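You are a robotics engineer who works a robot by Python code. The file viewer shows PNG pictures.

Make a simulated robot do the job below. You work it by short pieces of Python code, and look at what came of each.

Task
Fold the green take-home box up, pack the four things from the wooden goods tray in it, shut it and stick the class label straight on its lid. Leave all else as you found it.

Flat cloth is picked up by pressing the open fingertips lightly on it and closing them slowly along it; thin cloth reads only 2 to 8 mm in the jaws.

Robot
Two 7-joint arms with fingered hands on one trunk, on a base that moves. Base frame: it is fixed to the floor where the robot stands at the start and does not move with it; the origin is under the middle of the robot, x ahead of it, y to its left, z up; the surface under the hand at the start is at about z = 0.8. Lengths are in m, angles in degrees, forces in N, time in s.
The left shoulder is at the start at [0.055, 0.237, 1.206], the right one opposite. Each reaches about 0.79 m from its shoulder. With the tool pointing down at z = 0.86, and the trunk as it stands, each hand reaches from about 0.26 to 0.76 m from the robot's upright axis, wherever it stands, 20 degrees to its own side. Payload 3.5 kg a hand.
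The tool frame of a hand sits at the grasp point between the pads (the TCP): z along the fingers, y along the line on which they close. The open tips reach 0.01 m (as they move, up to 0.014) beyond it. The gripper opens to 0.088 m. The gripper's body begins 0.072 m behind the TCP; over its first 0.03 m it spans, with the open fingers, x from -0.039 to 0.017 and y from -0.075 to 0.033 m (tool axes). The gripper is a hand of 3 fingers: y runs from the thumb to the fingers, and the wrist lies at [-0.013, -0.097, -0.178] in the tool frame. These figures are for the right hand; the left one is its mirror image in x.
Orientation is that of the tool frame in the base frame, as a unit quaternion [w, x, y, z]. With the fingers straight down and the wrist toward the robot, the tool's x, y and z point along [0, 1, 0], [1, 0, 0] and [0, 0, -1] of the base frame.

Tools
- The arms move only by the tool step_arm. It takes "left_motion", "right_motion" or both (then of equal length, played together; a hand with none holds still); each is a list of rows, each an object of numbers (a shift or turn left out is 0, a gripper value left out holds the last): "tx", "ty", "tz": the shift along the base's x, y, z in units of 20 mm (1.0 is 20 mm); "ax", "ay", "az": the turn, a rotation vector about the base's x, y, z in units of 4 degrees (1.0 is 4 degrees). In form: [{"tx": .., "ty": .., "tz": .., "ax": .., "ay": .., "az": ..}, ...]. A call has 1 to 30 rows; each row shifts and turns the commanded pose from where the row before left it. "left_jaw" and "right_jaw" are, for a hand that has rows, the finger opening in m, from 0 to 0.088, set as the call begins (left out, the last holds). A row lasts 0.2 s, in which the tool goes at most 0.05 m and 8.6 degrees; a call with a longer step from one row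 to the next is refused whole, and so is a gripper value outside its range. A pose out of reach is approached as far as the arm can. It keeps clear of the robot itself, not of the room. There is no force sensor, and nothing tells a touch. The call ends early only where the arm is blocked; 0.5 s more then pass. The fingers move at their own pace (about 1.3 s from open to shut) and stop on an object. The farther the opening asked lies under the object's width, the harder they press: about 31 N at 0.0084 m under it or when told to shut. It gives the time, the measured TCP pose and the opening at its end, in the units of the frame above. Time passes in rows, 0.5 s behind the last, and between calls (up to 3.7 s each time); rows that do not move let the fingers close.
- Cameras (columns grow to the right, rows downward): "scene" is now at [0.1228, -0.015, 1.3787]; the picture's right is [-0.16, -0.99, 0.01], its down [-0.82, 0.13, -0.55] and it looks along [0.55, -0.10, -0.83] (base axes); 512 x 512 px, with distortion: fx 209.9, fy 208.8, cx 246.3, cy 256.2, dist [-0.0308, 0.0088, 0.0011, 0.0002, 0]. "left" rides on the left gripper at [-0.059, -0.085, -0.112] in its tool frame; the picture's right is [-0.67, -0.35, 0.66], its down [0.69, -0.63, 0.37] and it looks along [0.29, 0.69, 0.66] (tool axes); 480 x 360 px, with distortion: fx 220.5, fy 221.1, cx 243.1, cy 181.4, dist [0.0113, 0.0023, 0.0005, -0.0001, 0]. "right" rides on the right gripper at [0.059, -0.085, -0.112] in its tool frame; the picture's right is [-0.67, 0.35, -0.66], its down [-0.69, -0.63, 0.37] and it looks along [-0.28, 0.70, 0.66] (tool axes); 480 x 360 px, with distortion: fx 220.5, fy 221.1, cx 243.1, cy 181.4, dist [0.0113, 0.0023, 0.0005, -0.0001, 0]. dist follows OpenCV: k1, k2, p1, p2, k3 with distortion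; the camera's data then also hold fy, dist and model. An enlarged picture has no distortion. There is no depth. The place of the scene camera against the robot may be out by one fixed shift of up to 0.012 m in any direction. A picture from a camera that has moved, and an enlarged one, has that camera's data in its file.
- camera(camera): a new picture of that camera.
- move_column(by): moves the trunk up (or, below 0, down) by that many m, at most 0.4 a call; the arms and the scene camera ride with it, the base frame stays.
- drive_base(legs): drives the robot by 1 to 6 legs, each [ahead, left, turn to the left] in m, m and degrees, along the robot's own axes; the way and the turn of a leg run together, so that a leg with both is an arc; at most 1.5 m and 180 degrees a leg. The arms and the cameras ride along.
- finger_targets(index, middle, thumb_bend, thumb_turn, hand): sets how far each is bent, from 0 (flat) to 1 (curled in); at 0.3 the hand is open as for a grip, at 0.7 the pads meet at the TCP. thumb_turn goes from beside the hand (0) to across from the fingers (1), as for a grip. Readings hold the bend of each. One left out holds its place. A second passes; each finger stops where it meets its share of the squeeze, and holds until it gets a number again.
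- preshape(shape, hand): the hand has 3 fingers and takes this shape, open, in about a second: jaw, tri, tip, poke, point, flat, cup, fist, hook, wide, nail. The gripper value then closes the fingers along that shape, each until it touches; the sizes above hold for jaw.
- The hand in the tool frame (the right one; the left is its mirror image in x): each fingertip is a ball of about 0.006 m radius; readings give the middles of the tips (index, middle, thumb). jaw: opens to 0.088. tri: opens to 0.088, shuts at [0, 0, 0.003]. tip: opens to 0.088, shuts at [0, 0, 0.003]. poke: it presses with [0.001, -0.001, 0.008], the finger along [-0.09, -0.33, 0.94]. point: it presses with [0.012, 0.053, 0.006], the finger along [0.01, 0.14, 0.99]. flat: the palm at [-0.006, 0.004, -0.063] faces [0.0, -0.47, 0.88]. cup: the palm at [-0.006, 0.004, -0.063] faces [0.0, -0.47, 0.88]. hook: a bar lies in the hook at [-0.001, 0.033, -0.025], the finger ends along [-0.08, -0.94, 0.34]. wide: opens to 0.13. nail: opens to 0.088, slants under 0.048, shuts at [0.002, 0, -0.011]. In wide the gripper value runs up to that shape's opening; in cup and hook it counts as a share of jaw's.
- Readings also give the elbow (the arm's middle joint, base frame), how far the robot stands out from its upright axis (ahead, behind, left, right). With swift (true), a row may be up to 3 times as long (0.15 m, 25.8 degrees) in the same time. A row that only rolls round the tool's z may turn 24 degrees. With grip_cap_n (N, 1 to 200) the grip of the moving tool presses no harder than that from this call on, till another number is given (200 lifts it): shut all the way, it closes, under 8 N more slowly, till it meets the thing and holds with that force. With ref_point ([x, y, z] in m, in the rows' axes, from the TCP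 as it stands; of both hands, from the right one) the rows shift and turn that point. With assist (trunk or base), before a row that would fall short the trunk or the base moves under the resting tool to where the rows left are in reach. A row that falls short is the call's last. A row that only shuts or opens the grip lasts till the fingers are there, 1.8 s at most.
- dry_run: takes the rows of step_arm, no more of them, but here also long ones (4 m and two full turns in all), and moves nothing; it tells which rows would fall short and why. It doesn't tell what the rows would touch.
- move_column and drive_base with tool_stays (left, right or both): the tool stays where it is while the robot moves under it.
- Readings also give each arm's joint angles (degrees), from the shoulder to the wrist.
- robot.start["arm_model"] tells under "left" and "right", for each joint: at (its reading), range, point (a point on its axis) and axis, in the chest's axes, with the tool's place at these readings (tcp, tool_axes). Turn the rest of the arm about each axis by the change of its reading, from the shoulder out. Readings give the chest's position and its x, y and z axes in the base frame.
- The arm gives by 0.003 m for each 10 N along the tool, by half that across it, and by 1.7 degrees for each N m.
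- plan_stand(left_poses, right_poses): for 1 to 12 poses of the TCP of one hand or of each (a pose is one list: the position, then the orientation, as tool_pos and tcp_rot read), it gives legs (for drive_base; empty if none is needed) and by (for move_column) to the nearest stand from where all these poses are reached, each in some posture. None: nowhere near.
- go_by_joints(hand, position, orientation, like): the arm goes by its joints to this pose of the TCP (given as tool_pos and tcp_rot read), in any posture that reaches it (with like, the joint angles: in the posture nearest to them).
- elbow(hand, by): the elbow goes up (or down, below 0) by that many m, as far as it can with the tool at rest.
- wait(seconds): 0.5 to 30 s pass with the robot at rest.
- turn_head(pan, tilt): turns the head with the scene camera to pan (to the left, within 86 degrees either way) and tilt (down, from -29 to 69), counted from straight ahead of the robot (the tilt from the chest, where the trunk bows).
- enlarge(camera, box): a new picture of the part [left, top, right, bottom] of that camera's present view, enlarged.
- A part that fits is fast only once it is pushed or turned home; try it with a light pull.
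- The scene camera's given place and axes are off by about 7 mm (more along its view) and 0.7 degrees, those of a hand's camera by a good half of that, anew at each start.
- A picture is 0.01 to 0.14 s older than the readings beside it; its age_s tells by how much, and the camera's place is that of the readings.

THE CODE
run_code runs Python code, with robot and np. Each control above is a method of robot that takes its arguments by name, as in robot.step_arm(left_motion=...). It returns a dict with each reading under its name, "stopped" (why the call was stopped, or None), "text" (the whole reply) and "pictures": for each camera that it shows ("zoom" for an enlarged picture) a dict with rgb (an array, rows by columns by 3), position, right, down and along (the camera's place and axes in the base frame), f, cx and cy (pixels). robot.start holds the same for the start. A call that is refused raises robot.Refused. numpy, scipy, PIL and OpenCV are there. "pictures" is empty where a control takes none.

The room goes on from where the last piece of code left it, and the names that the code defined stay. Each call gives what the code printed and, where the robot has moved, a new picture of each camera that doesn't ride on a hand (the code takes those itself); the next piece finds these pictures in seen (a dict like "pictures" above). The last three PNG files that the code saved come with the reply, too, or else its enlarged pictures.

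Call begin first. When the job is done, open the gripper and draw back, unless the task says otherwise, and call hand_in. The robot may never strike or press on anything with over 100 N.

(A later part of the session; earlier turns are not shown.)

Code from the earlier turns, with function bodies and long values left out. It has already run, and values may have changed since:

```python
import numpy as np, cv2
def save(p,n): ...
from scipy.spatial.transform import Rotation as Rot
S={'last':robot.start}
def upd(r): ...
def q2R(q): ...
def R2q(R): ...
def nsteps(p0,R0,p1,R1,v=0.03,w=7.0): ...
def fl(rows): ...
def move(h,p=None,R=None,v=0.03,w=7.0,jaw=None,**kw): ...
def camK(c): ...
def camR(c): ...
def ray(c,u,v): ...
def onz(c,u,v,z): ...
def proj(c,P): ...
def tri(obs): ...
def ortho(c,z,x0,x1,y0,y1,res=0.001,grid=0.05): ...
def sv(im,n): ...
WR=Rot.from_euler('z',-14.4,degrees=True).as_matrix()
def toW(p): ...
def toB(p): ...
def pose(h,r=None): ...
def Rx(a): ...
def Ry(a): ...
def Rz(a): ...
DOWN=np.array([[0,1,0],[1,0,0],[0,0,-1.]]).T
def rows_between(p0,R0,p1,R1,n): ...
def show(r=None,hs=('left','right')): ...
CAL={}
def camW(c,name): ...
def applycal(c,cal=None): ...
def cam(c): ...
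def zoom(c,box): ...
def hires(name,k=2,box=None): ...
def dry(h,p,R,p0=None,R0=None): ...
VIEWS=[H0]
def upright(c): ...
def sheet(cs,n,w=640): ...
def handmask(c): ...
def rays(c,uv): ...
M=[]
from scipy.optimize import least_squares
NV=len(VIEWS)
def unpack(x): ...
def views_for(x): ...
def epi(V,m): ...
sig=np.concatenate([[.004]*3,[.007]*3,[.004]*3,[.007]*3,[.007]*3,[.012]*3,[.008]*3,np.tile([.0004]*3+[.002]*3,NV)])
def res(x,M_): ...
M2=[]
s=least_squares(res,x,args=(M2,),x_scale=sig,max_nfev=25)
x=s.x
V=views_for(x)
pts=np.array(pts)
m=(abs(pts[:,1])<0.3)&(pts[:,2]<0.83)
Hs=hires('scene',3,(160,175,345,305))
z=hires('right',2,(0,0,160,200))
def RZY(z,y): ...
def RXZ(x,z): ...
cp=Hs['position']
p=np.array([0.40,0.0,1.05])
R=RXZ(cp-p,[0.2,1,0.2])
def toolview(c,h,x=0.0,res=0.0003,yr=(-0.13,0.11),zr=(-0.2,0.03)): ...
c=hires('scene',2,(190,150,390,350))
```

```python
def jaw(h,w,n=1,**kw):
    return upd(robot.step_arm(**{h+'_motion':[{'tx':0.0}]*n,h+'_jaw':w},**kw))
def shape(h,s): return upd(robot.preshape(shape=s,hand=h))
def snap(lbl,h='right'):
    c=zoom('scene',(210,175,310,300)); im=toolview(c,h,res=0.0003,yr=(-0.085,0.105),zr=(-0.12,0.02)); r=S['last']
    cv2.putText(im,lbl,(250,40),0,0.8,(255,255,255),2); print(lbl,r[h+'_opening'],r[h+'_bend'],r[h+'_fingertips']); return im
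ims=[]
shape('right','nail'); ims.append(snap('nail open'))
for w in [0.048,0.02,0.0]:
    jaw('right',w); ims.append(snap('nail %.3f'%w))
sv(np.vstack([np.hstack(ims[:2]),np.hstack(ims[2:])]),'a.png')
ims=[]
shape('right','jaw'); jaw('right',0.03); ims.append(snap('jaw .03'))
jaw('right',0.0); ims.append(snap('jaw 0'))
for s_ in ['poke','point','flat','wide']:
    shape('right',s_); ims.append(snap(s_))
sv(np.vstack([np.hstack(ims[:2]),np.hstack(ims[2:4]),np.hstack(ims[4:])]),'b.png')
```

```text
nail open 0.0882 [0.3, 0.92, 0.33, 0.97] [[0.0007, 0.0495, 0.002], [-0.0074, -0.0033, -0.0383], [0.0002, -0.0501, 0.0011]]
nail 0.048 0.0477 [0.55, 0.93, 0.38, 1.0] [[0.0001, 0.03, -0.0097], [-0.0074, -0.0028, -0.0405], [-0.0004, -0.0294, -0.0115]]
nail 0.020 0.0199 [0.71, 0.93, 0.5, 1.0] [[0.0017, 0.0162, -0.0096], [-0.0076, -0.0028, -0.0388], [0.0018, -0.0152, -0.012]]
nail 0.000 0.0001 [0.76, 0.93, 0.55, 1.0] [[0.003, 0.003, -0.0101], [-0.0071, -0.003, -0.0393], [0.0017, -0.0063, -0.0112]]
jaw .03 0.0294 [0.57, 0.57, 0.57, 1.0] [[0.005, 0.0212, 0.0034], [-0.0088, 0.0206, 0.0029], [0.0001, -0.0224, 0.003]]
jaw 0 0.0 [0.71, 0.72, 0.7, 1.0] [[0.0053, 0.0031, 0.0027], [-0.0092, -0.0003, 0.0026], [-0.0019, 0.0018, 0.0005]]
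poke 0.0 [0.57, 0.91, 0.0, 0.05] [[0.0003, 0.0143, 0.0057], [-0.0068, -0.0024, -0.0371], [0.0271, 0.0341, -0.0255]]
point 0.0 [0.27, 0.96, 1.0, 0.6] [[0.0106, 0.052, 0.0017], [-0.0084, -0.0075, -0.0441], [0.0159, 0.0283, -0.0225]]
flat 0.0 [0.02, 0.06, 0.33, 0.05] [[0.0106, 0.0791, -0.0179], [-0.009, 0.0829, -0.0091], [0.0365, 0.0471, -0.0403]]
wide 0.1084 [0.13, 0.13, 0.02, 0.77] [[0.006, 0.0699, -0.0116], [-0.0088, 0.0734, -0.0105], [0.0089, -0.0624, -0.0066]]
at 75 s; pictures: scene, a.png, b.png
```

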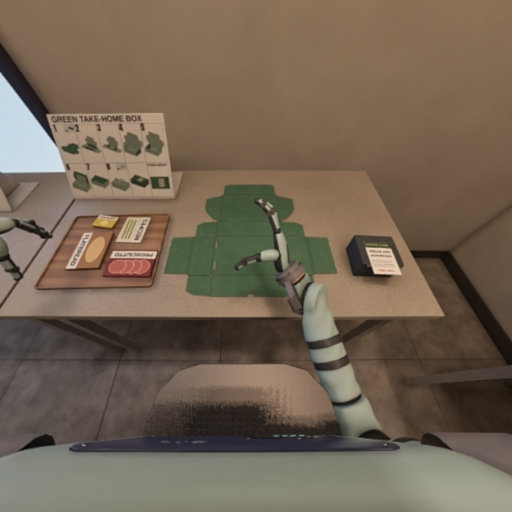

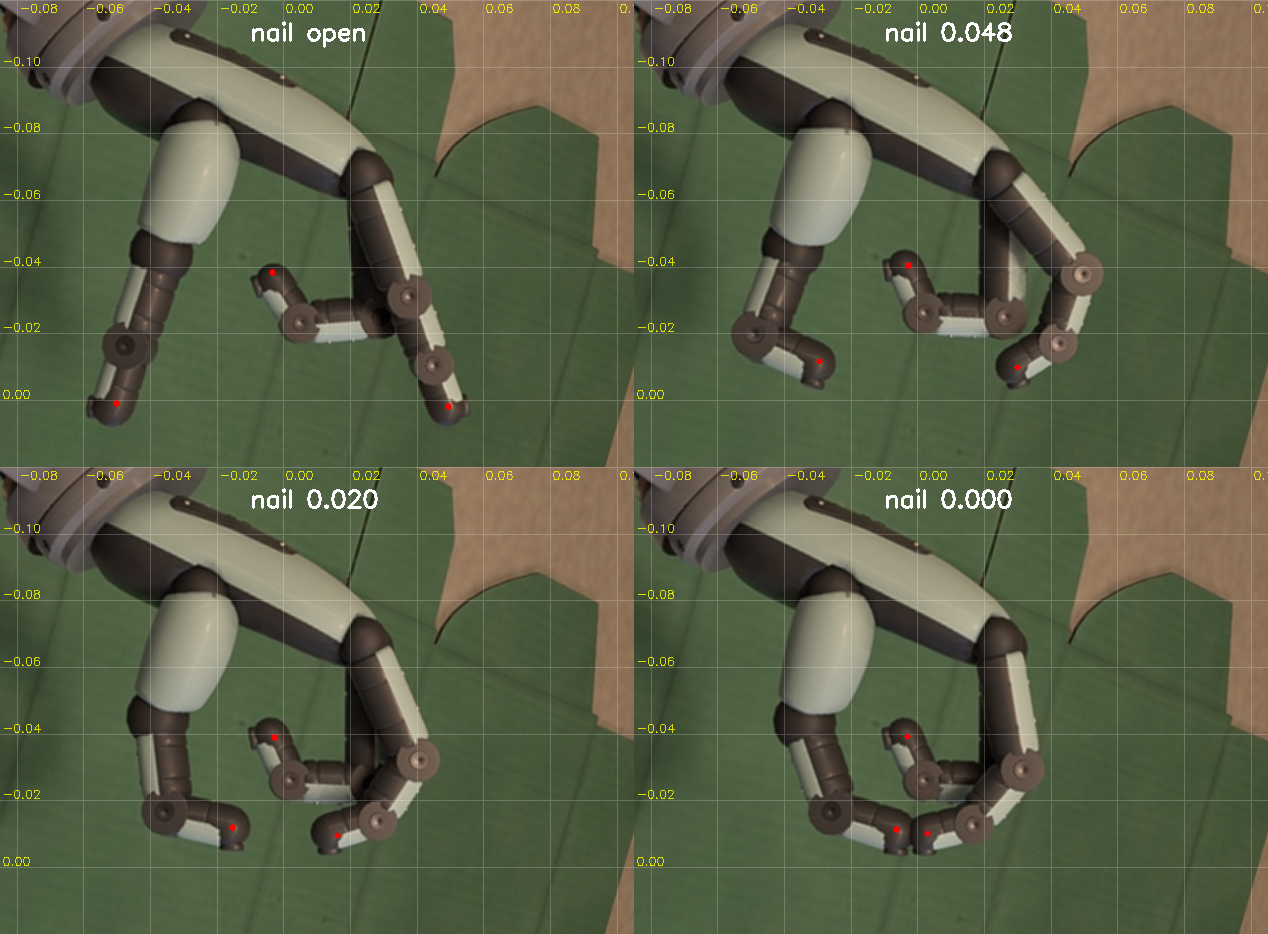

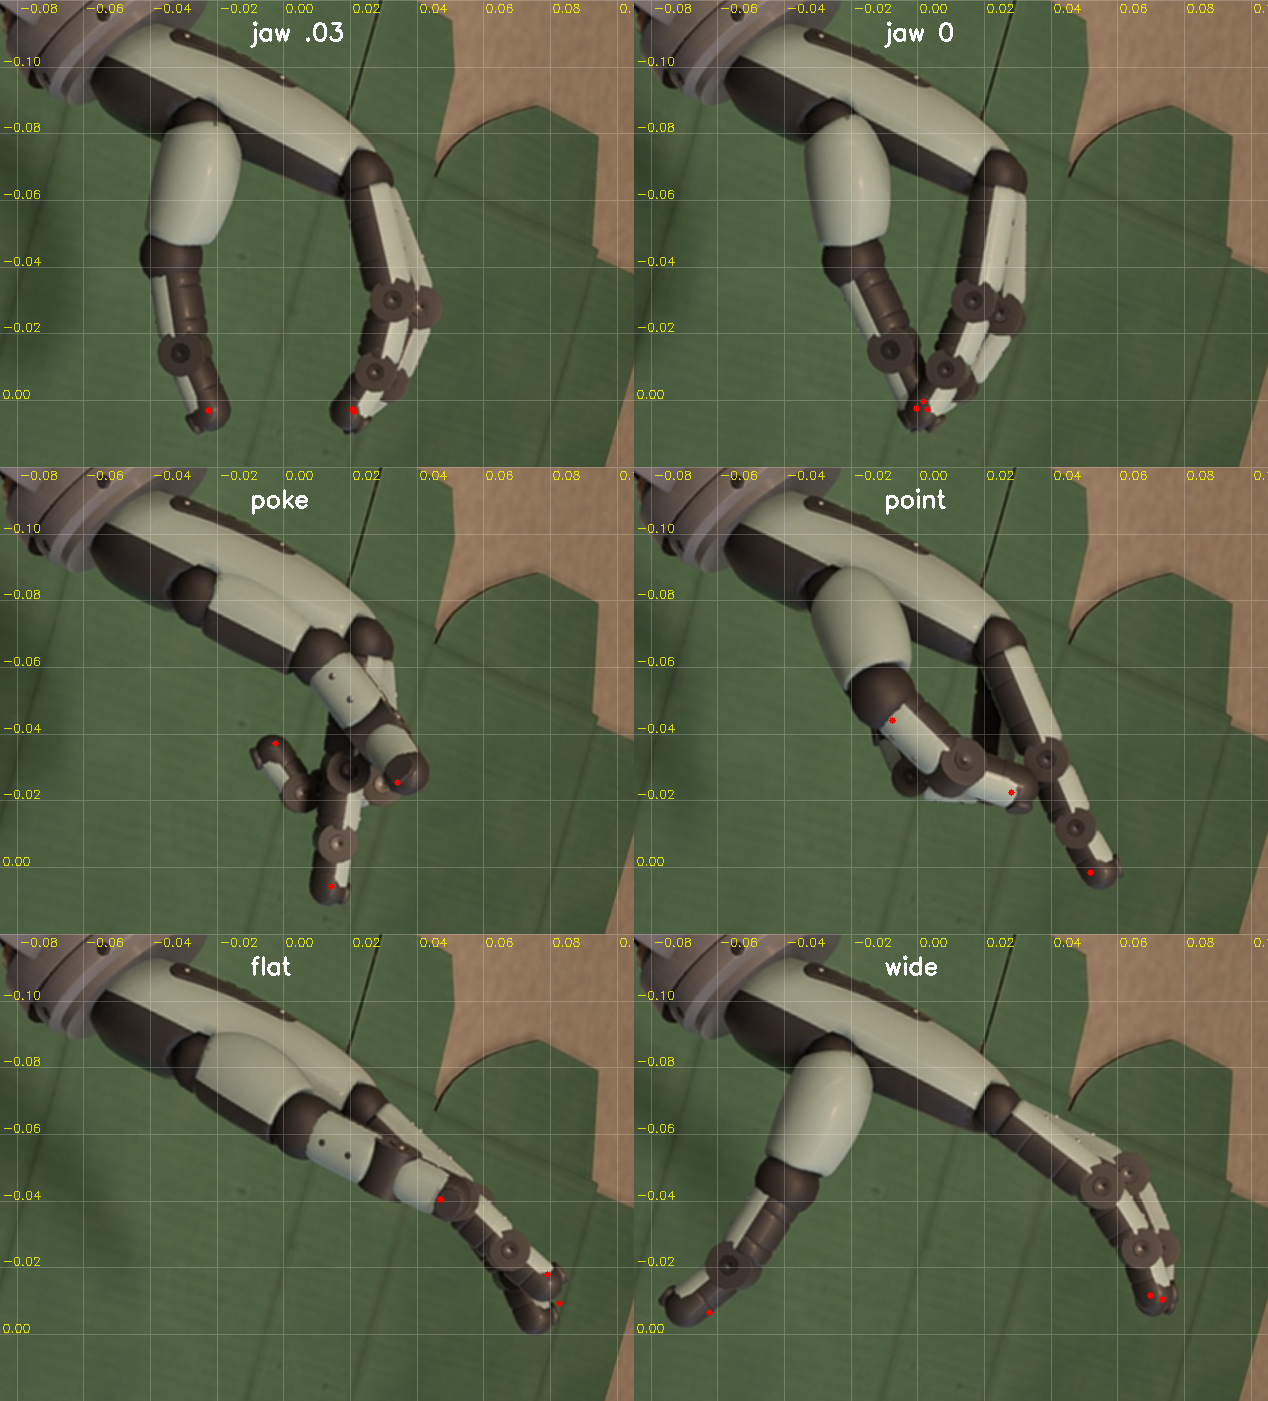

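```python
r=move('right',[0.38,-0.20,1.0],DOWN); shape('right','jaw'); jaw('right',0.05); show()
for k in range(5):
    r=upd(robot.step_arm(right_motion=[{'tx':0.0}])); print(pose('right')[0],pose('left')[0],toW(r['chest position']),r['time'])
for k in range(6):
    r=upd(robot.step_arm(right_motion=[{'tz':-0.05}])); print(pose('right')[0],pose('left')[0],toW(r['chest position']),r['time'])
for k in range(3):
    r=upd(robot.wait(seconds=1)); print(pose('right')[0],pose('left')[0],toW(r['chest position']),r['time'])
print(r['text'])
```

```text
left [0.3595 0.4209 1.039 ] z [ 0.004 -0.005 -1.   ] y [ 1.    -0.002  0.004] open 0.0877 jaw elb [0.021 0.489 1.367] j [40.0, 129.2, -55.9, 133.3, 87.0, -28.4, 50.0]
right [ 0.3904 -0.1078  1.0225] z [ 0.253  0.673 -0.696] y [0.932 0.023 0.361] open 0.0503 jaw elb [ 0.059 -0.252  0.894] j [4.1, 3.1, -0.1, 143.8, 62.0, -92.1, 50.1]
t 79.2 stopped None chest [-0.0016  0.0022  1.2001]
[ 0.3904 -0.1078  1.0225] [0.3595 0.4209 1.039 ] [-0.0016  0.0022  1.2001] 79.5
[ 0.3904 -0.1078  1.0225] [0.3595 0.4209 1.039 ] [-0.0016  0.0022  1.2001] 79.8
[ 0.3904 -0.1078  1.0225] [0.3595 0.4209 1.039 ] [-0.0016  0.0022  1.2001] 80.1
[ 0.3904 -0.1078  1.0225] [0.3595 0.4209 1.039 ] [-0.0016  0.0022  1.2001] 80.4
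[ 0.3904 -0.1078  1.0225] [0.3595 0.4209 1.039 ] [-0.0016  0.0022  1.2001] 80.7
[ 0.3901 -0.1076  1.0215] [0.3595 0.4208 1.039 ] [-0.0015  0.0021  1.1997] 81.3
[ 0.3898 -0.1087  1.0194] [0.3596 0.4207 1.0392] [-0.0015  0.002   1.2002] 81.8
[ 0.3887 -0.1079  1.0191] [0.3596 0.4206 1.0391] [-0.0015  0.0018  1.2001] 82.5
[ 0.3898 -0.1087  1.0177] [0.3596 0.4206 1.039 ] [-0.0015  0.0017  1.1985] 83.1
[ 0.39   -0.1075  1.0178] [0.3596 0.4205 1.0392] [-0.0014  0.0016  1.1985] 83.7
[ 0.3901 -0.1074  1.0173] [0.3595 0.4208 1.039 ] [-0.0014  0.002   1.1985] 84.2
[ 0.3905 -0.1087  1.0153] [0.3596 0.4207 1.0391] [-0.0014  0.0019  1.1985] 85.2
[ 0.3905 -0.1087  1.0153] [0.3596 0.4207 1.0391] [-0.0014  0.0019  1.1985] 86.2
[ 0.3905 -0.1087  1.0153] [0.3596 0.4207 1.0391] [-0.0014  0.0019  1.1985] 87.2
time: 87.2
left_tool_pos: [0.5076, 0.5324, 1.0391]
left_tcp_rot: [0.003, 0.791, 0.612, -0.001]
left_opening: 0.0877
left_shape: jaw
left_bend: [0.3, 0.3, 0.3, 0.97]
left_fingertips: [[-0.0047, 0.049, 0.0016], [0.0084, 0.0498, 0.0018], [0.0, -0.0504, 0.0013]]
left_joint angles: [40.1, 129.3, -55.8, 133.3, 87.3, -28.4, 49.8]
left_elbow: [0.1962, 0.6843, 1.3631]
right_tool_pos: [0.4059, 0.0119, 1.0153]
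right_tcp_rot: [-0.083, 0.678, 0.623, 0.38]
right_opening: 0.0502
right_shape: jaw
right_bend: [0.47, 0.47, 0.47, 0.99]
right_fingertips: [[0.0047, 0.0312, 0.0036], [-0.0092, 0.0309, 0.0035], [0.0006, -0.0309, 0.0034]]
right_joint angles: [3.4, 12.5, -4.0, 143.3, 59.0, -83.4, 54.1]
right_elbow: [0.0353, -0.0933, 0.8987]
trunk travel left (down, up): [-0.274, 0.18]
robot x, y, heading: [0.0547, 0.2141, -14.4]
stands out: [0.441, 0.261, 0.564, 0.358]
chest position: [0.0538, 0.2165, 1.1985]
chest axes: [[0.9638, -0.2514, -0.0887], [0.2523, 0.9676, -0.0009], [0.086, -0.0215, 0.9961]]
head pan, tilt: [0.1, 49.9]
at 87 s; pictures: scene
```

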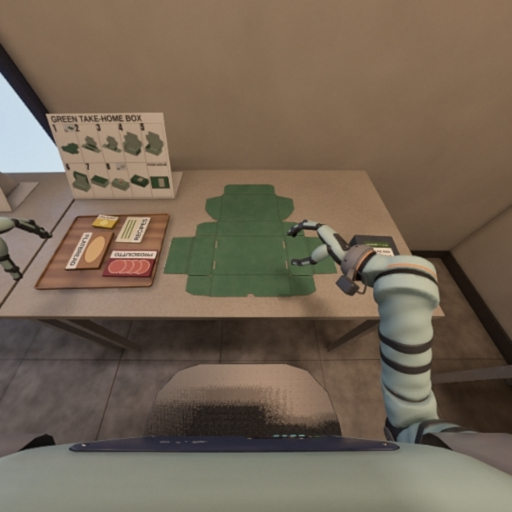

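```python
AM=robot.start['arm_model']
def chest(r=None):
    r=r or S['last']; A=np.array(r['chest axes']).T; U,_,Vt=np.linalg.svd(A); return toW(r['chest position']), WR.T@(U@Vt)
def rotm(a,t):
    K=np.array([[0,-a[2],a[1]],[a[2],0,-a[0]],[-a[1],a[0],0]]); return np.eye(3)+np.sin(t)*K+(1-np.cos(t))*K@K
AMn={h:dict(at=np.array(AM[h]['at']),pt=np.array(AM[h]['point']),ax=np.array(AM[h]['axis'])/np.linalg.norm(AM[h]['axis'],axis=1)[:,None],rng=np.array(AM[h]['range']),tcp=np.array(AM[h]['tcp']),R=np.array(AM[h]['tool_axes']).T) for h in AM}
def fk(h,q,ch=None):
    m=AMn[h]; t,R=ch or chest(); t=t.copy(); R=R.copy(); P=[];A=[]
    for i in range(7):
        P.append(R@m['pt'][i]+t); A.append(R@m['ax'][i])
        Q=rotm(m['ax'][i],np.radians(q[i]-m['at'][i])); t=t+R@(m['pt'][i]-Q@m['pt'][i]); R=R@Q
    return R@m['tcp']+t,R@m['R'],np.array(P),np.array(A)
def ik(h,p,R,q0,ch=None,it=60,null=0.05):
    m=AMn[h]; q=np.array(q0,float); ch=ch or chest(); mid=m['rng'].mean(1); hw=(m['rng'][:,1]-m['rng'][:,0])/2
    for k in range(it):
        pp,RR,P,A=fk(h,q,ch); e=np.concatenate([p-pp,0.25*Rot.from_matrix(R@RR.T).as_rotvec()])
        J=np.vstack([np.cross(A,pp-P).T,0.25*A.T]); Ji=J.T@np.linalg.inv(J@J.T+1e-4*np.eye(6))
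        u=(q-mid)/hw; dq=Ji@e+(np.eye(7)-Ji@J)@(-null*u**5*3)*(k<it-10)
        dq*=min(1,0.3/(abs(dq).max()+1e-9)); q=np.clip(q+np.degrees(dq),m['rng'][:,0],m['rng'][:,1])
        if null==0 and np.linalg.norm(e)<1e-4: break
    return q,np.linalg.norm(e),np.min(hw-abs(q-mid))
SEEDS=[[30,50,-10,110,90,-100,60],[40,60,-30,90,60,-60,0],[20,30,0,100,120,-40,-60],[50,70,-30,90,100,-110,-60],[10,20,0,110,0,-60,60],[40,90,-40,90,140,-60,0],[30,50,-10,100,-60,60,0],[30,50,-10,100,60,-60,140]]
def reach(h,p,R,ch=None):
    out=[]
    for s_ in SEEDS:
        q,e,mg=ik(h,np.array(p,float),R,s_,ch)
        if e<0.002: out.append((round(mg,1),q.round(0)))
    out.sort(key=lambda a:-a[0]); return out
for h in ['left','right']:
    p,R,P,A=fk(h,S['last'][h+'_joint angles']); print(p-pose(h)[0],Rot.from_matrix(R@pose(h)[1].T).magnitude(),P[3],toW(S['last'][h+'_elbow']), (P[4:]-p)@R)
CMD={}
def sync(*hs):
    for h in (hs or ('left','right')): CMD[h]=pose(h)
sync()
def interp(p0,R0,wps,v=0.03,w=7.0):
    out=[]
    for wp in wps:
        p=p0 if wp[0] is None else np.array(wp[0],float); R=R0 if (len(wp)<2 or wp[1] is None) else wp[1]
        n=nsteps(p0,R0,p,R,wp[2] if len(wp)>2 else v,w); rv=Rot.from_matrix(R@R0.T).as_rotvec()
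        out+=[(p0+(p-p0)*k/n,Rot.from_rotvec(rv*k/n).as_matrix()@R0) for k in range(1,n+1)]; p0,R0=p,R
    return out
def torows(p0,R0,ps):
    rows=[]
    for p,R in ps: rows+=rows_between(p0,R0,p,R,1); p0,R0=p,R
    return rows
def err(h):
    p,R=pose(h); return p-CMD[h][0],np.degrees(Rot.from_matrix(R@CMD[h][1].T).as_rotvec())
def note_lines(r):
    return [l for l in r['text'].split('\n') if not any(l.startswith(k) for k in ['time','left_','right_','trunk travel','robot x','stands out','chest ','head pan','left joints allow','right joints allow'])]
class Short(Exception): pass
def play(L=None,R_=None,lj=None,rj=None,quiet=False,**kw):
    P={h:list(v) for h,v in (('left',L),('right',R_)) if v}
    n=max(len(v) for v in P.values())
    for h in P: P[h]+= [P[h][-1]]*(n-len(P[h]))
    for i in range(0,n,30):
        a={h+'_motion':torows(*CMD[h],P[h][i:i+30]) for h in P}
        if i==0 and lj is not None: a['left_jaw']=lj
        if i==0 and rj is not None: a['right_jaw']=rj
        r=upd(robot.step_arm(**a,**kw))
        for h in P: CMD[h]=P[h][i:i+30][-1]
        nl=note_lines(r); bad=r['stopped'] or any(np.linalg.norm(err(h)[0])>0.012 or np.linalg.norm(err(h)[1])>6 for h in P)
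        if nl: print('NOTE',nl)
        if bad:
            print('SHORT',r['stopped'],[(h,err(h)) for h in P]); show(); sync(*P.keys()); raise Short()
    if not quiet:
        for h in P: print(h,'at',pose(h)[0],'err mm',(err(h)[0]*1000).round(1),'deg',err(h)[1].round(1),'op',r[h+'_opening'])
    return r
def go(h,*wps,v=0.03,w=7.0,jaw=None,**kw):
    ps=interp(*CMD[h],wps,v,w)
    return play(L=ps,lj=jaw,**kw) if h=='left' else play(R_=ps,rj=jaw,**kw)
def dryp(h,*wps,ps=None):
    ps=ps or interp(*CMD[h],wps,10,170)
    if len(ps)>30: ps=[ps[int(round(i))] for i in np.linspace(0,len(ps)-1,30)]
    t=robot.dry_run(**{h+'_motion':torows(*CMD[h],ps)})['text']; return '\n'.join(l for l in t.split('\n') if 'fingertips' not in l)
def gj(h,p,R,like=None):
    a=dict(hand=h,position=[float(v) for v in toB(p)],orientation=R2q(WR@R))
    if like is not None: a['like']=[float(v) for v in like]
    r=upd(robot.go_by_joints(**a)); CMD[h]=(np.array(p,float),R); print(h,'gj err',err(h)[0]*1000,err(h)[1],note_lines(r),r[h+'_joint angles']); return r
def tips(h):
    p,R=pose(h); return np.array(S['last'][h+'_fingertips'])@R.T+p
def fingers(h,**k): return upd(robot.finger_targets(hand=h,**k))
for yaw in [-90,-45,0,45,90,135,180]:
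    print(yaw,[reach('right',[x,-0.08,0.81],Rz(yaw)@DOWN)[:1] for x in (0.42,0.6)])
```

```text
[-0.002   0.0001  0.0028] 0.0046425180216947545 [0.0184 0.4931 1.3641] [0.0202 0.4904 1.3631] [[ 0.0672 -0.2508 -0.2832]
 [ 0.0127 -0.0969 -0.1778]
 [ 0.0126 -0.0638 -0.1339]]
[-0.0031  0.0006  0.0031] 0.002343406837595539 [ 0.0568 -0.301   0.9014] [ 0.0577 -0.3028  0.8987] [[-0.1045 -0.2627 -0.1347]
 [-0.0126 -0.0969 -0.1778]
 [-0.0127 -0.0637 -0.1339]]
-90 [[(np.float64(29.6), array([  94.,   13., -117.,   80., -118.,   99.,  -36.]))], []]
-45 [[(np.float64(18.1), array([  18.,   -5.,  -32.,   99.,   12., -130.,  119.]))], [(np.float64(31.7), array([  64.,    9.,  -56.,   48.,   47., -100.,  127.]))]]
0 [[(np.float64(32.9), array([  19.,   16.,  -38.,  111.,   26., -102.,   78.]))], [(np.float64(48.0), array([ 60.,  25., -63.,  68.,  47., -69.,  82.]))]]
45 [[(np.float64(35.3), array([ 23.,  29., -36., 109.,  55., -78.,  26.]))], [(np.float64(51.0), array([ 59.,  28., -58.,  59.,  81., -49.,   3.]))]]
90 [[(np.float64(50.6), array([ 33.,  30., -35.,  93.,  93., -87., -25.]))], []]
135 [[(np.float64(58.9), array([ 67.,  36., -80.,  74., -89.,  81.,  60.]))], []]
180 [[(np.float64(45.5), array([ 79.,  23., -96.,  59., -94., 104.,  13.]))], []]
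at 87 s; pictures: none, as the robot has not moved
```

```python
np.set_printoptions(legacy='1.25')
def best(h,p,R):
    o=reach(h,p,R); o=[a for a in o if a[1][4]>-20 and a[1][5]<20] or o; return o[0] if o else None
b=best('right',[0.40,-0.2,0.98],DOWN); print(b); gj('right',[0.40,-0.2,0.98],DOWN,b[1])
RL=Rz(-70)@DOWN
b=best('left',[0.52,0.06,0.92],RL); print(b, best('left',[0.52,0.06,0.81],RL))
go('left',([0.45,0.25,1.02],Rz(-30)@DOWN),jaw=0.05)
gj('left',[0.52,0.06,0.92],RL,b[1]); show()
```

```text
(6.1, array([  22.,   -5.,    3.,  138.,   60., -157.,   65.]))
right gj err [-0.2318 -0.6866  0.5   ] [-0.0906  0.0703  0.1801] [] [28.7, 43.0, -20.7, 138.9, 80.2, -134.4, 101.0]
(57.0, array([ 55.,  35., -44.,  87.,  95., -78.,  -1.])) (55.2, array([ 53.,  32., -56.,  74.,  92., -58., -16.]))
left at [0.4507 0.2491 1.0201] err mm [ 0.7 -0.9  0.1] deg [ 0.2 -0.1  0.2] op 0.0498
left gj err [-0.13  -0.236 -1.   ] [ 0.      0.     -0.0983] [] [55.8, 36.9, -45.5, 88.7, 95.1, -76.0, 0.2]
left [0.5199 0.0598 0.919 ] z [ 0.  0. -1.] y [ 0.34 -0.94  0.  ] open 0.0498 jaw elb [0.294 0.357 1.066] j [55.8, 36.9, -45.5, 88.7, 95.1, -76.0, 0.2]
right [ 0.3997 -0.2015  0.9811] z [-0.002  0.001 -1.   ] y [ 1.     0.003 -0.002] open 0.0502 jaw elb [ 0.186 -0.428  1.001] j [28.5, 43.2, -20.6, 139.3, 80.3, -134.3, 101.0]
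t 93.0 stopped None chest [0.     0.0006 1.199 ]
at 93 s; pictures: scene
```

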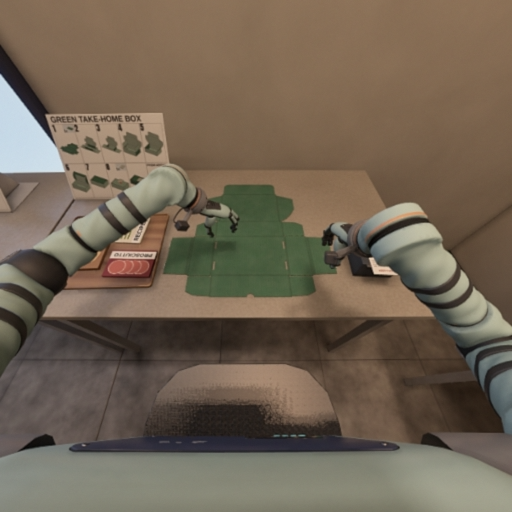

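```python
RL=Rz(-80)@DOWN
go('left',([0.525,0.04,0.825],RL),v=0.02)
for z in [0.817,0.815,0.813,0.811,0.809]:
    r=go('left',([0.525,0.04,z],RL),quiet=True); print(z,pose('left')[0],(err('left')[0]*1000).round(1),tips('left')[:,2],r['left_bend'],r['left_opening'])
c=hires('left',2); save(c,'a.png')
```

```text
left at [0.5259 0.0388 0.8233] err mm [ 0.9 -1.2 -1.7] deg [0.1 0.1 0.2] op 0.0498
0.817 [0.5245 0.04   0.8154] [-0.5  0.  -1.6] [0.8117 0.8133 0.8128] [0.47, 0.47, 0.48, 1.0] 0.0498
0.815 [0.5245 0.0392 0.8147] [-0.5 -0.8 -0.3] [0.8109 0.8126 0.8121] [0.47, 0.47, 0.48, 1.0] 0.0498
0.813 [0.5265 0.0389 0.8129] [ 1.5 -1.1 -0.1] [0.8092 0.8109 0.8102] [0.47, 0.47, 0.48, 1.0] 0.0495
0.811 [0.5265 0.0385 0.8126] [ 1.5 -1.5  1.6] [0.8085 0.8107 0.8098] [0.48, 0.47, 0.48, 1.0] 0.0495
0.809 [0.5264 0.0386 0.8125] [ 1.4 -1.4  3.5] [0.8096 0.8106 0.8097] [0.47, 0.47, 0.48, 1.0] 0.0496
at 98 s; pictures: scene, a.png
```

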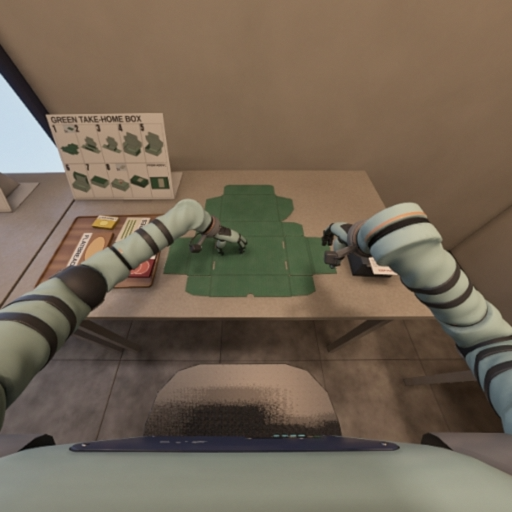

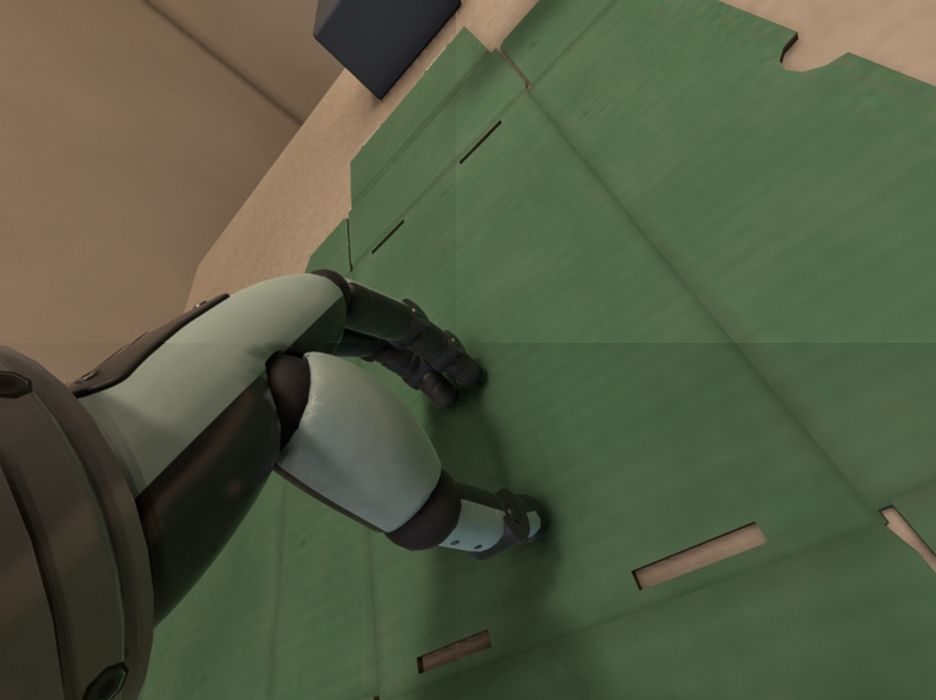

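```python
def at(P,R,pt): return (np.array(P,float)-R@np.array(pt,float),R)
shape('right','nail'); jaw('right',0.046); r=fingers('right',index=0.0,middle=0.0); upd(robot.wait(seconds=0.5)); r=S['last']; print(r['right_fingertips'],r['right_bend'])
TH=np.array(r['right_fingertips'][2])
RN=Ry(-5)@DOWN
w=at([0.352,-0.085,0.83],RN,TH); print(dryp('right',(w[0]+[0,0,0.08],RN),w,at([0.352,-0.085,0.806],RN,TH)))
go('right',(w[0]+[0,0,0.08],RN),w); show(); print(tips('right'))
c=hires('right',2); save(c,'a.png')
```

```text
[[0.0102, 0.0762, -0.0172], [-0.0089, 0.0565, -0.0052], [-0.0001, -0.0295, -0.0118]] [0.06, 0.26, 0.38, 1.0]
every row is in reach
right at [ 0.3828 -0.0831  0.821 ] err mm [0.4 1.8 0.2] deg [-0.3 -0.   0.1] op 0.096
left [0.5263 0.0382 0.8118] z [ 0.003 -0.003 -1.   ] y [ 0.174 -0.985  0.004] open 0.0452 jaw elb [0.288 0.306 1.024] j [52.0, 24.8, -46.6, 67.5, 95.5, -70.0, -27.7]
right [ 0.3828 -0.0831  0.821 ] z [ 0.087 -0.005 -0.996] y [0.996 0.002 0.087] open 0.096 fingers elb [ 0.179 -0.368  0.957] j [28.1, 32.1, -58.8, 121.9, 30.5, -107.8, 105.2]
t 105.0 stopped None chest [-0.0006  0.0005  1.1972]
[[ 0.4627 -0.0727  0.848 ]
 [ 0.4701 -0.092   0.8444]
 [ 0.3524 -0.0832  0.8302]]
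at 105 s; pictures: scene, a.png
```

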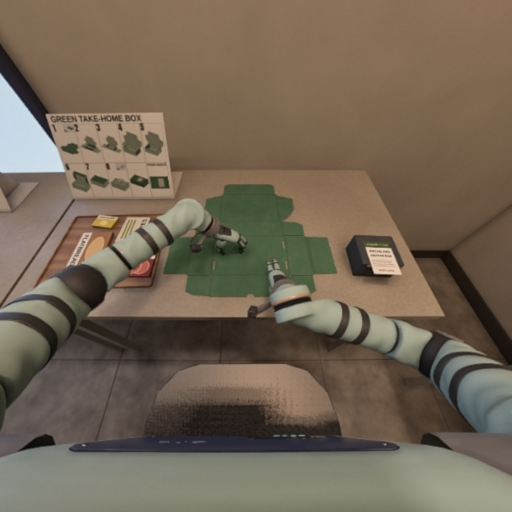

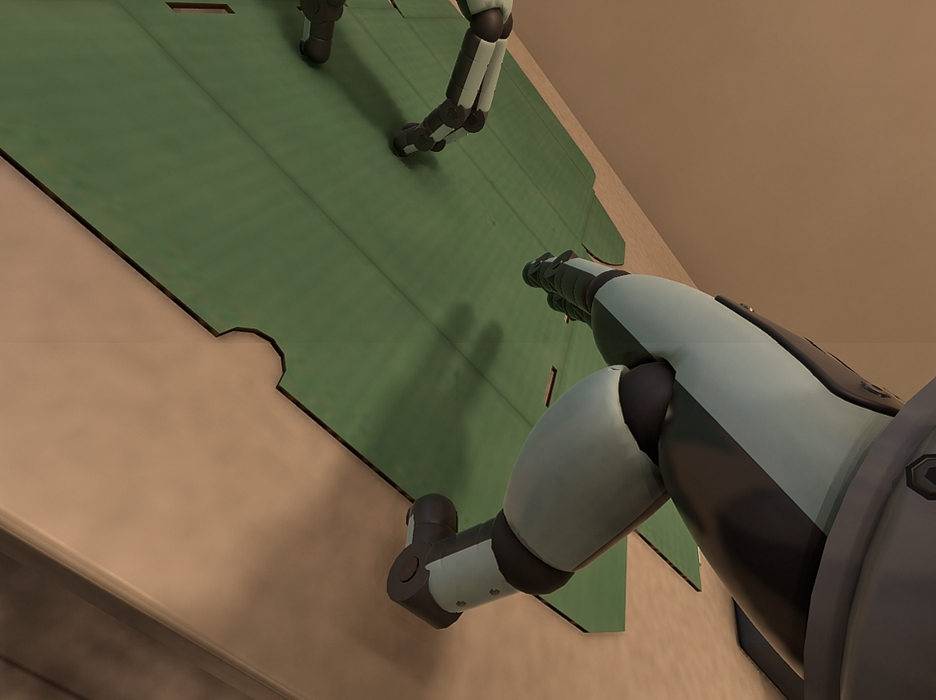

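```python
for z in [0.812,0.809,0.807,0.8055]:
    r=go('right',at([0.354,-0.085,z],RN,TH),quiet=True); print(z,(err('right')[0]*1000).round(1),tips('right')[2],r['right_fingertips'][2])
def around(c,P,s):
    u,v=proj(c,P)[0]; W,H=(512,512) if c['name']=='scene' else (480,360); a=s*H/W
    l=min(max(0,u-s),W-2*s); t=min(max(0,v-a),H-2*a); return (l,t,l+2*s,t+2*a)
def zat(name,P,s=50):
    return zoom(name,around(cam(name),P,s))
ims=[zat('right',tips('right')[2],45)]
for x in [0.362,0.365,0.368]:
    r=go('right',at([x,-0.085,0.8055],RN,TH),quiet=True); print(x,(err('right')[0]*1000).round(1),tips('right')[2],r['right_fingertips'][2])
    ims.append(zat('right',tips('right')[2],45))
sv(sheet(ims,2,480),'a.png')
```

```text
0.812 [0.2 0.3 0.6] [ 0.3542 -0.0847  0.8126] [-0.0001, -0.0295, -0.0118]
0.809 [ 0.1  0.3 -0.5] [ 0.3541 -0.0847  0.8085] [-0.0001, -0.0295, -0.0118]
0.807 [0.  0.6 0.5] [ 0.354  -0.0845  0.8075] [-0.0001, -0.0295, -0.0118]
0.8055 [0.1 0.6 2. ] [ 0.3541 -0.0844  0.8075] [-0.0001, -0.0295, -0.0118]
0.362 [-0.4  0.6  1.7] [ 0.3616 -0.0844  0.8073] [-0.0001, -0.0295, -0.0118]
0.365 [-0.2  0.6  1.3] [ 0.3648 -0.0844  0.8069] [-0.0001, -0.0295, -0.0118]
0.368 [-0.3  0.5  2.2] [ 0.3677 -0.0846  0.8078] [-0.0001, -0.0295, -0.0118]
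at 108 s; pictures: scene, a.png
```

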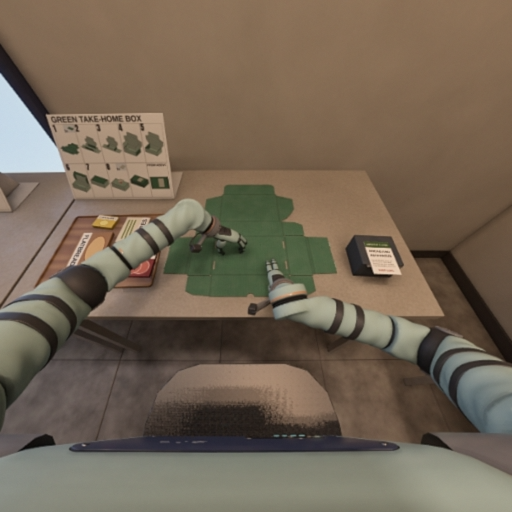

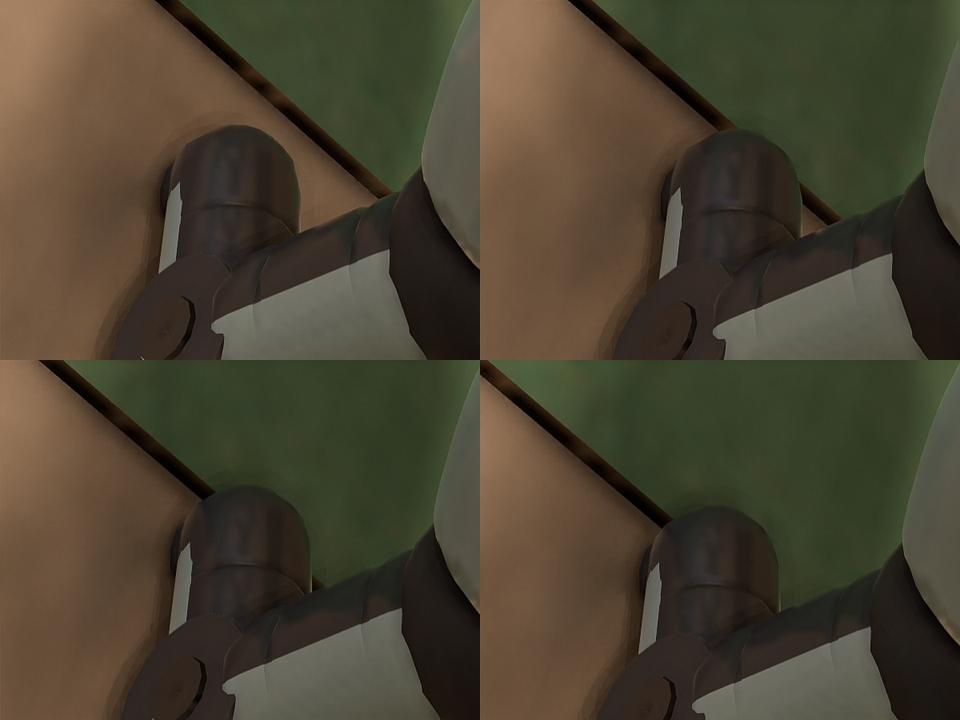

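```python
ims=[]
for x,z in [(0.3705,0.8055),(0.3715,0.809),(0.372,0.814),(0.373,0.82)]:
    r=go('right',at([x,-0.085,z],RN,TH),quiet=True,v=0.002); print(x,(err('right')[0]*1000).round(1),tips('right')[2],r['right_fingertips'][2])
    ims.append(zat('right',tips('right')[2],60))
sv(sheet(ims,2,480),'a.png')
```

```text
0.3705 [-3.5  0.7  4.2] [ 0.3658 -0.0845  0.8085] [-0.0002, -0.0309, -0.0106]
0.3715 [-2.  -0.   1.2] [ 0.3682 -0.0851  0.809 ] [-0.0002, -0.0309, -0.0106]
0.372 [-0.1  1.4  1.5] [ 0.3715 -0.0828  0.8149] [0.0007, -0.0299, -0.0113]
0.373 [-0.9  0.  -0.5] [ 0.3718 -0.0842  0.8189] [0.0007, -0.0299, -0.0113]
at 112 s; pictures: scene, a.png
```

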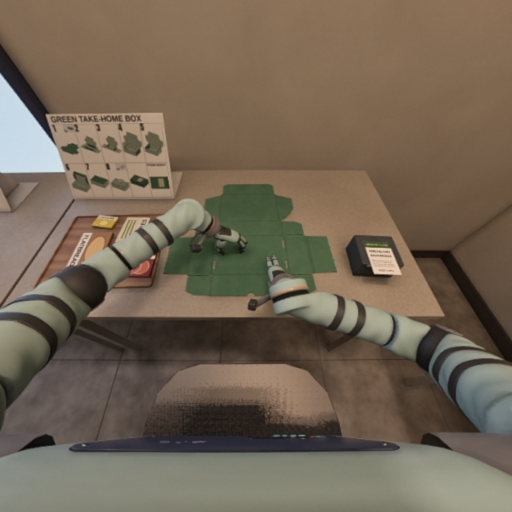

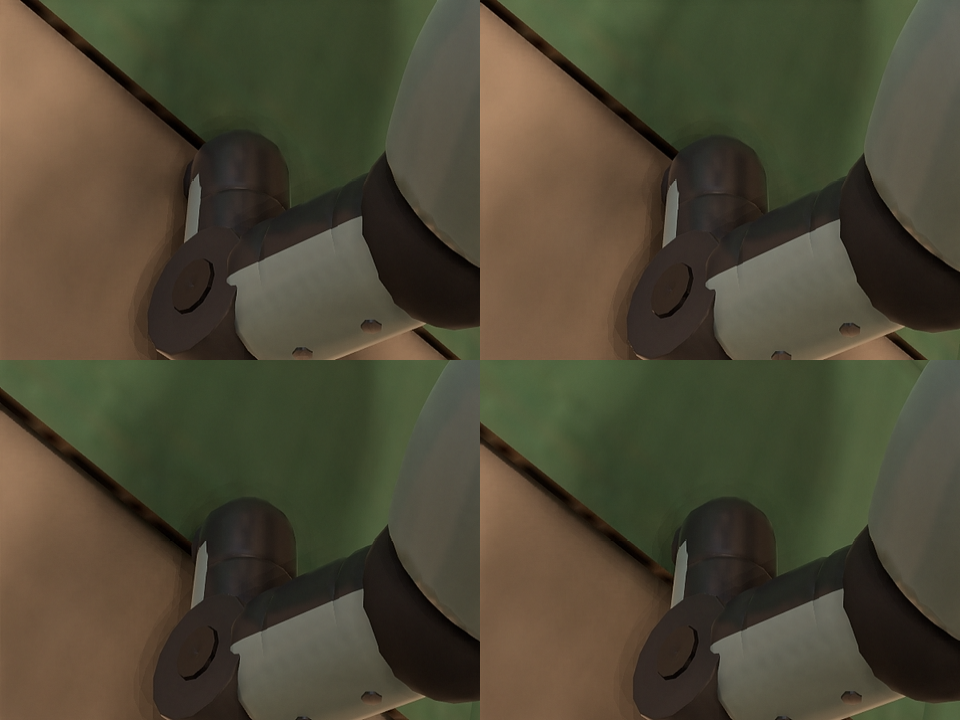

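```python
c=hires('right',2); save(c,'a.png')
c=hires('scene',2,(170,230,340,320)); sv(ortho(c,0.8025,0.32,0.62,-0.32,0.28,0.0005,0.05),'b.png')
```

```text
at 112 s; pictures: a.png, b.png
```

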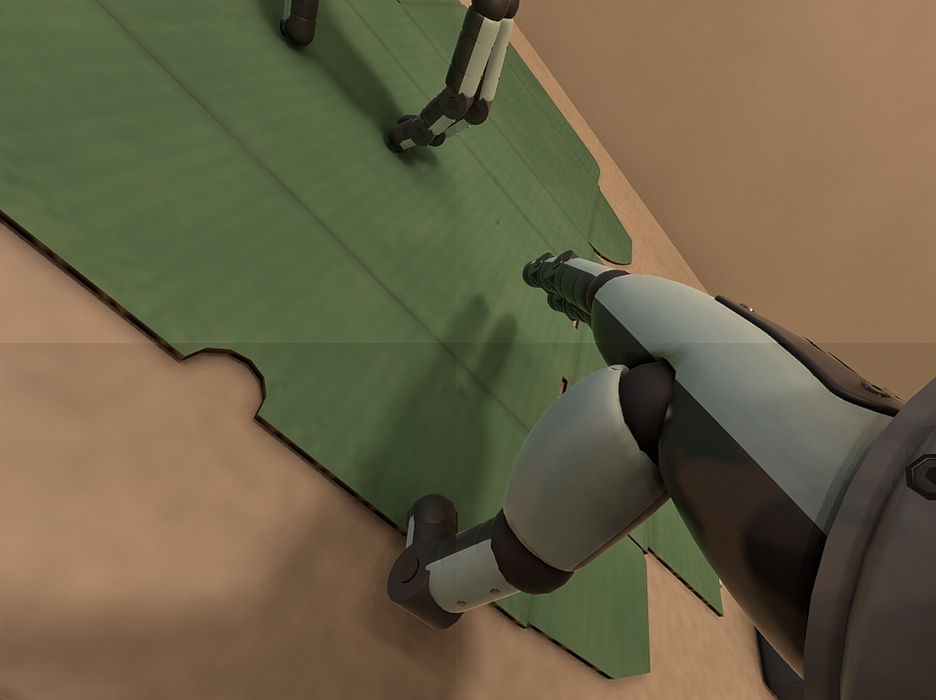

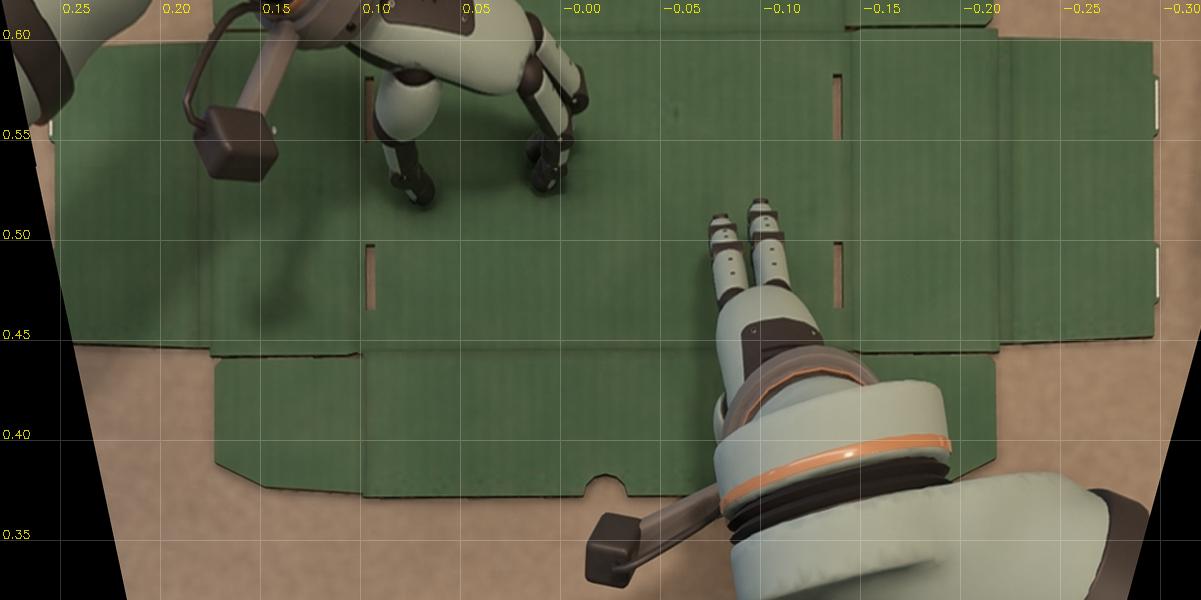

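```python
RN=Ry(-21)@DOWN
print(dryp('right',at([0.355,-0.06,0.82],RN,TH),at([0.355,-0.06,0.806],RN,TH)))
go('right',at([0.357,-0.06,0.82],RN,TH))
for z in [0.811,0.808,0.806]:
    r=go('right',at([0.357,-0.06,z],RN,TH),quiet=True); print(z,(err('right')[0]*1000).round(1),tips('right')[2],r['right_fingertips'][2])
ims=[]
for x,z in [(0.366,0.806),(0.369,0.806),(0.372,0.806),(0.3735,0.810),(0.374,0.815),(0.375,0.82)]:
    r=go('right',at([x,-0.06,z],RN,TH),quiet=True,v=0.003); print(x,(err('right')[0]*1000).round(1),tips('right')[2],r['right_fingertips'][2])
    ims.append(zat('right',tips('right')[2],60))
sv(sheet(ims,3,480),'a.png'); show()
```

```text
every row is in reach
right at [ 0.389  -0.0588  0.819 ] err mm [ 0.3  1.1 -0.6] deg [-0.2  0.2 -0. ] op 0.0961
0.811 [-0.1 -0.3 -0.4] [ 0.3567 -0.0594  0.8101] [0.0007, -0.0299, -0.0113]
0.808 [ 0.9 -1.1  1. ] [ 0.3577 -0.0603  0.8085] [0.0007, -0.0299, -0.0113]
0.806 [-0.8 -1.4  0.3] [ 0.356  -0.0613  0.8064] [-0.0001, -0.0297, -0.0118]
0.366 [-2.1  1.1  1.4] [ 0.3635 -0.059   0.8065] [-0.0002, -0.0303, -0.0108]
0.369 [-0.7  1.3  0.2] [ 0.3679 -0.0588  0.8053] [-0.0002, -0.0303, -0.0108]
0.372 [-2.6  0.5  0.6] [ 0.368  -0.0591  0.8056] [0.0003, -0.0313, -0.0111]
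0.3735 [-1.6  0.4 -0.6] [ 0.3698 -0.0602  0.8086] [-0.0007, -0.0318, -0.0116]
0.374 [-0.8  0.7 -0.3] [ 0.3713 -0.0593  0.8137] [-0.0001, -0.0317, -0.0113]
0.375 [-1.2 -0.3 -2. ] [ 0.3729 -0.0607  0.816 ] [-0.0005, -0.0311, -0.01]
left [0.5265 0.0398 0.8126] z [ 0.003 -0.003 -1.   ] y [ 0.176 -0.984  0.004] open 0.0465 jaw elb [0.287 0.306 1.024] j [51.9, 24.7, -46.6, 67.1, 95.5, -69.8, -28.0]
right [ 0.4055 -0.0602  0.8176] z [ 0.354 -0.003 -0.935] y [0.935 0.001 0.354] open 0.0975 fingers elb [ 0.179 -0.351  0.95 ] j [29.2, 29.3, -67.6, 115.7, 6.9, -100.3, 110.7]
t 119.5 stopped None chest [-0.0017  0.0011  1.1992]
at 119 s; pictures: scene, a.png
```

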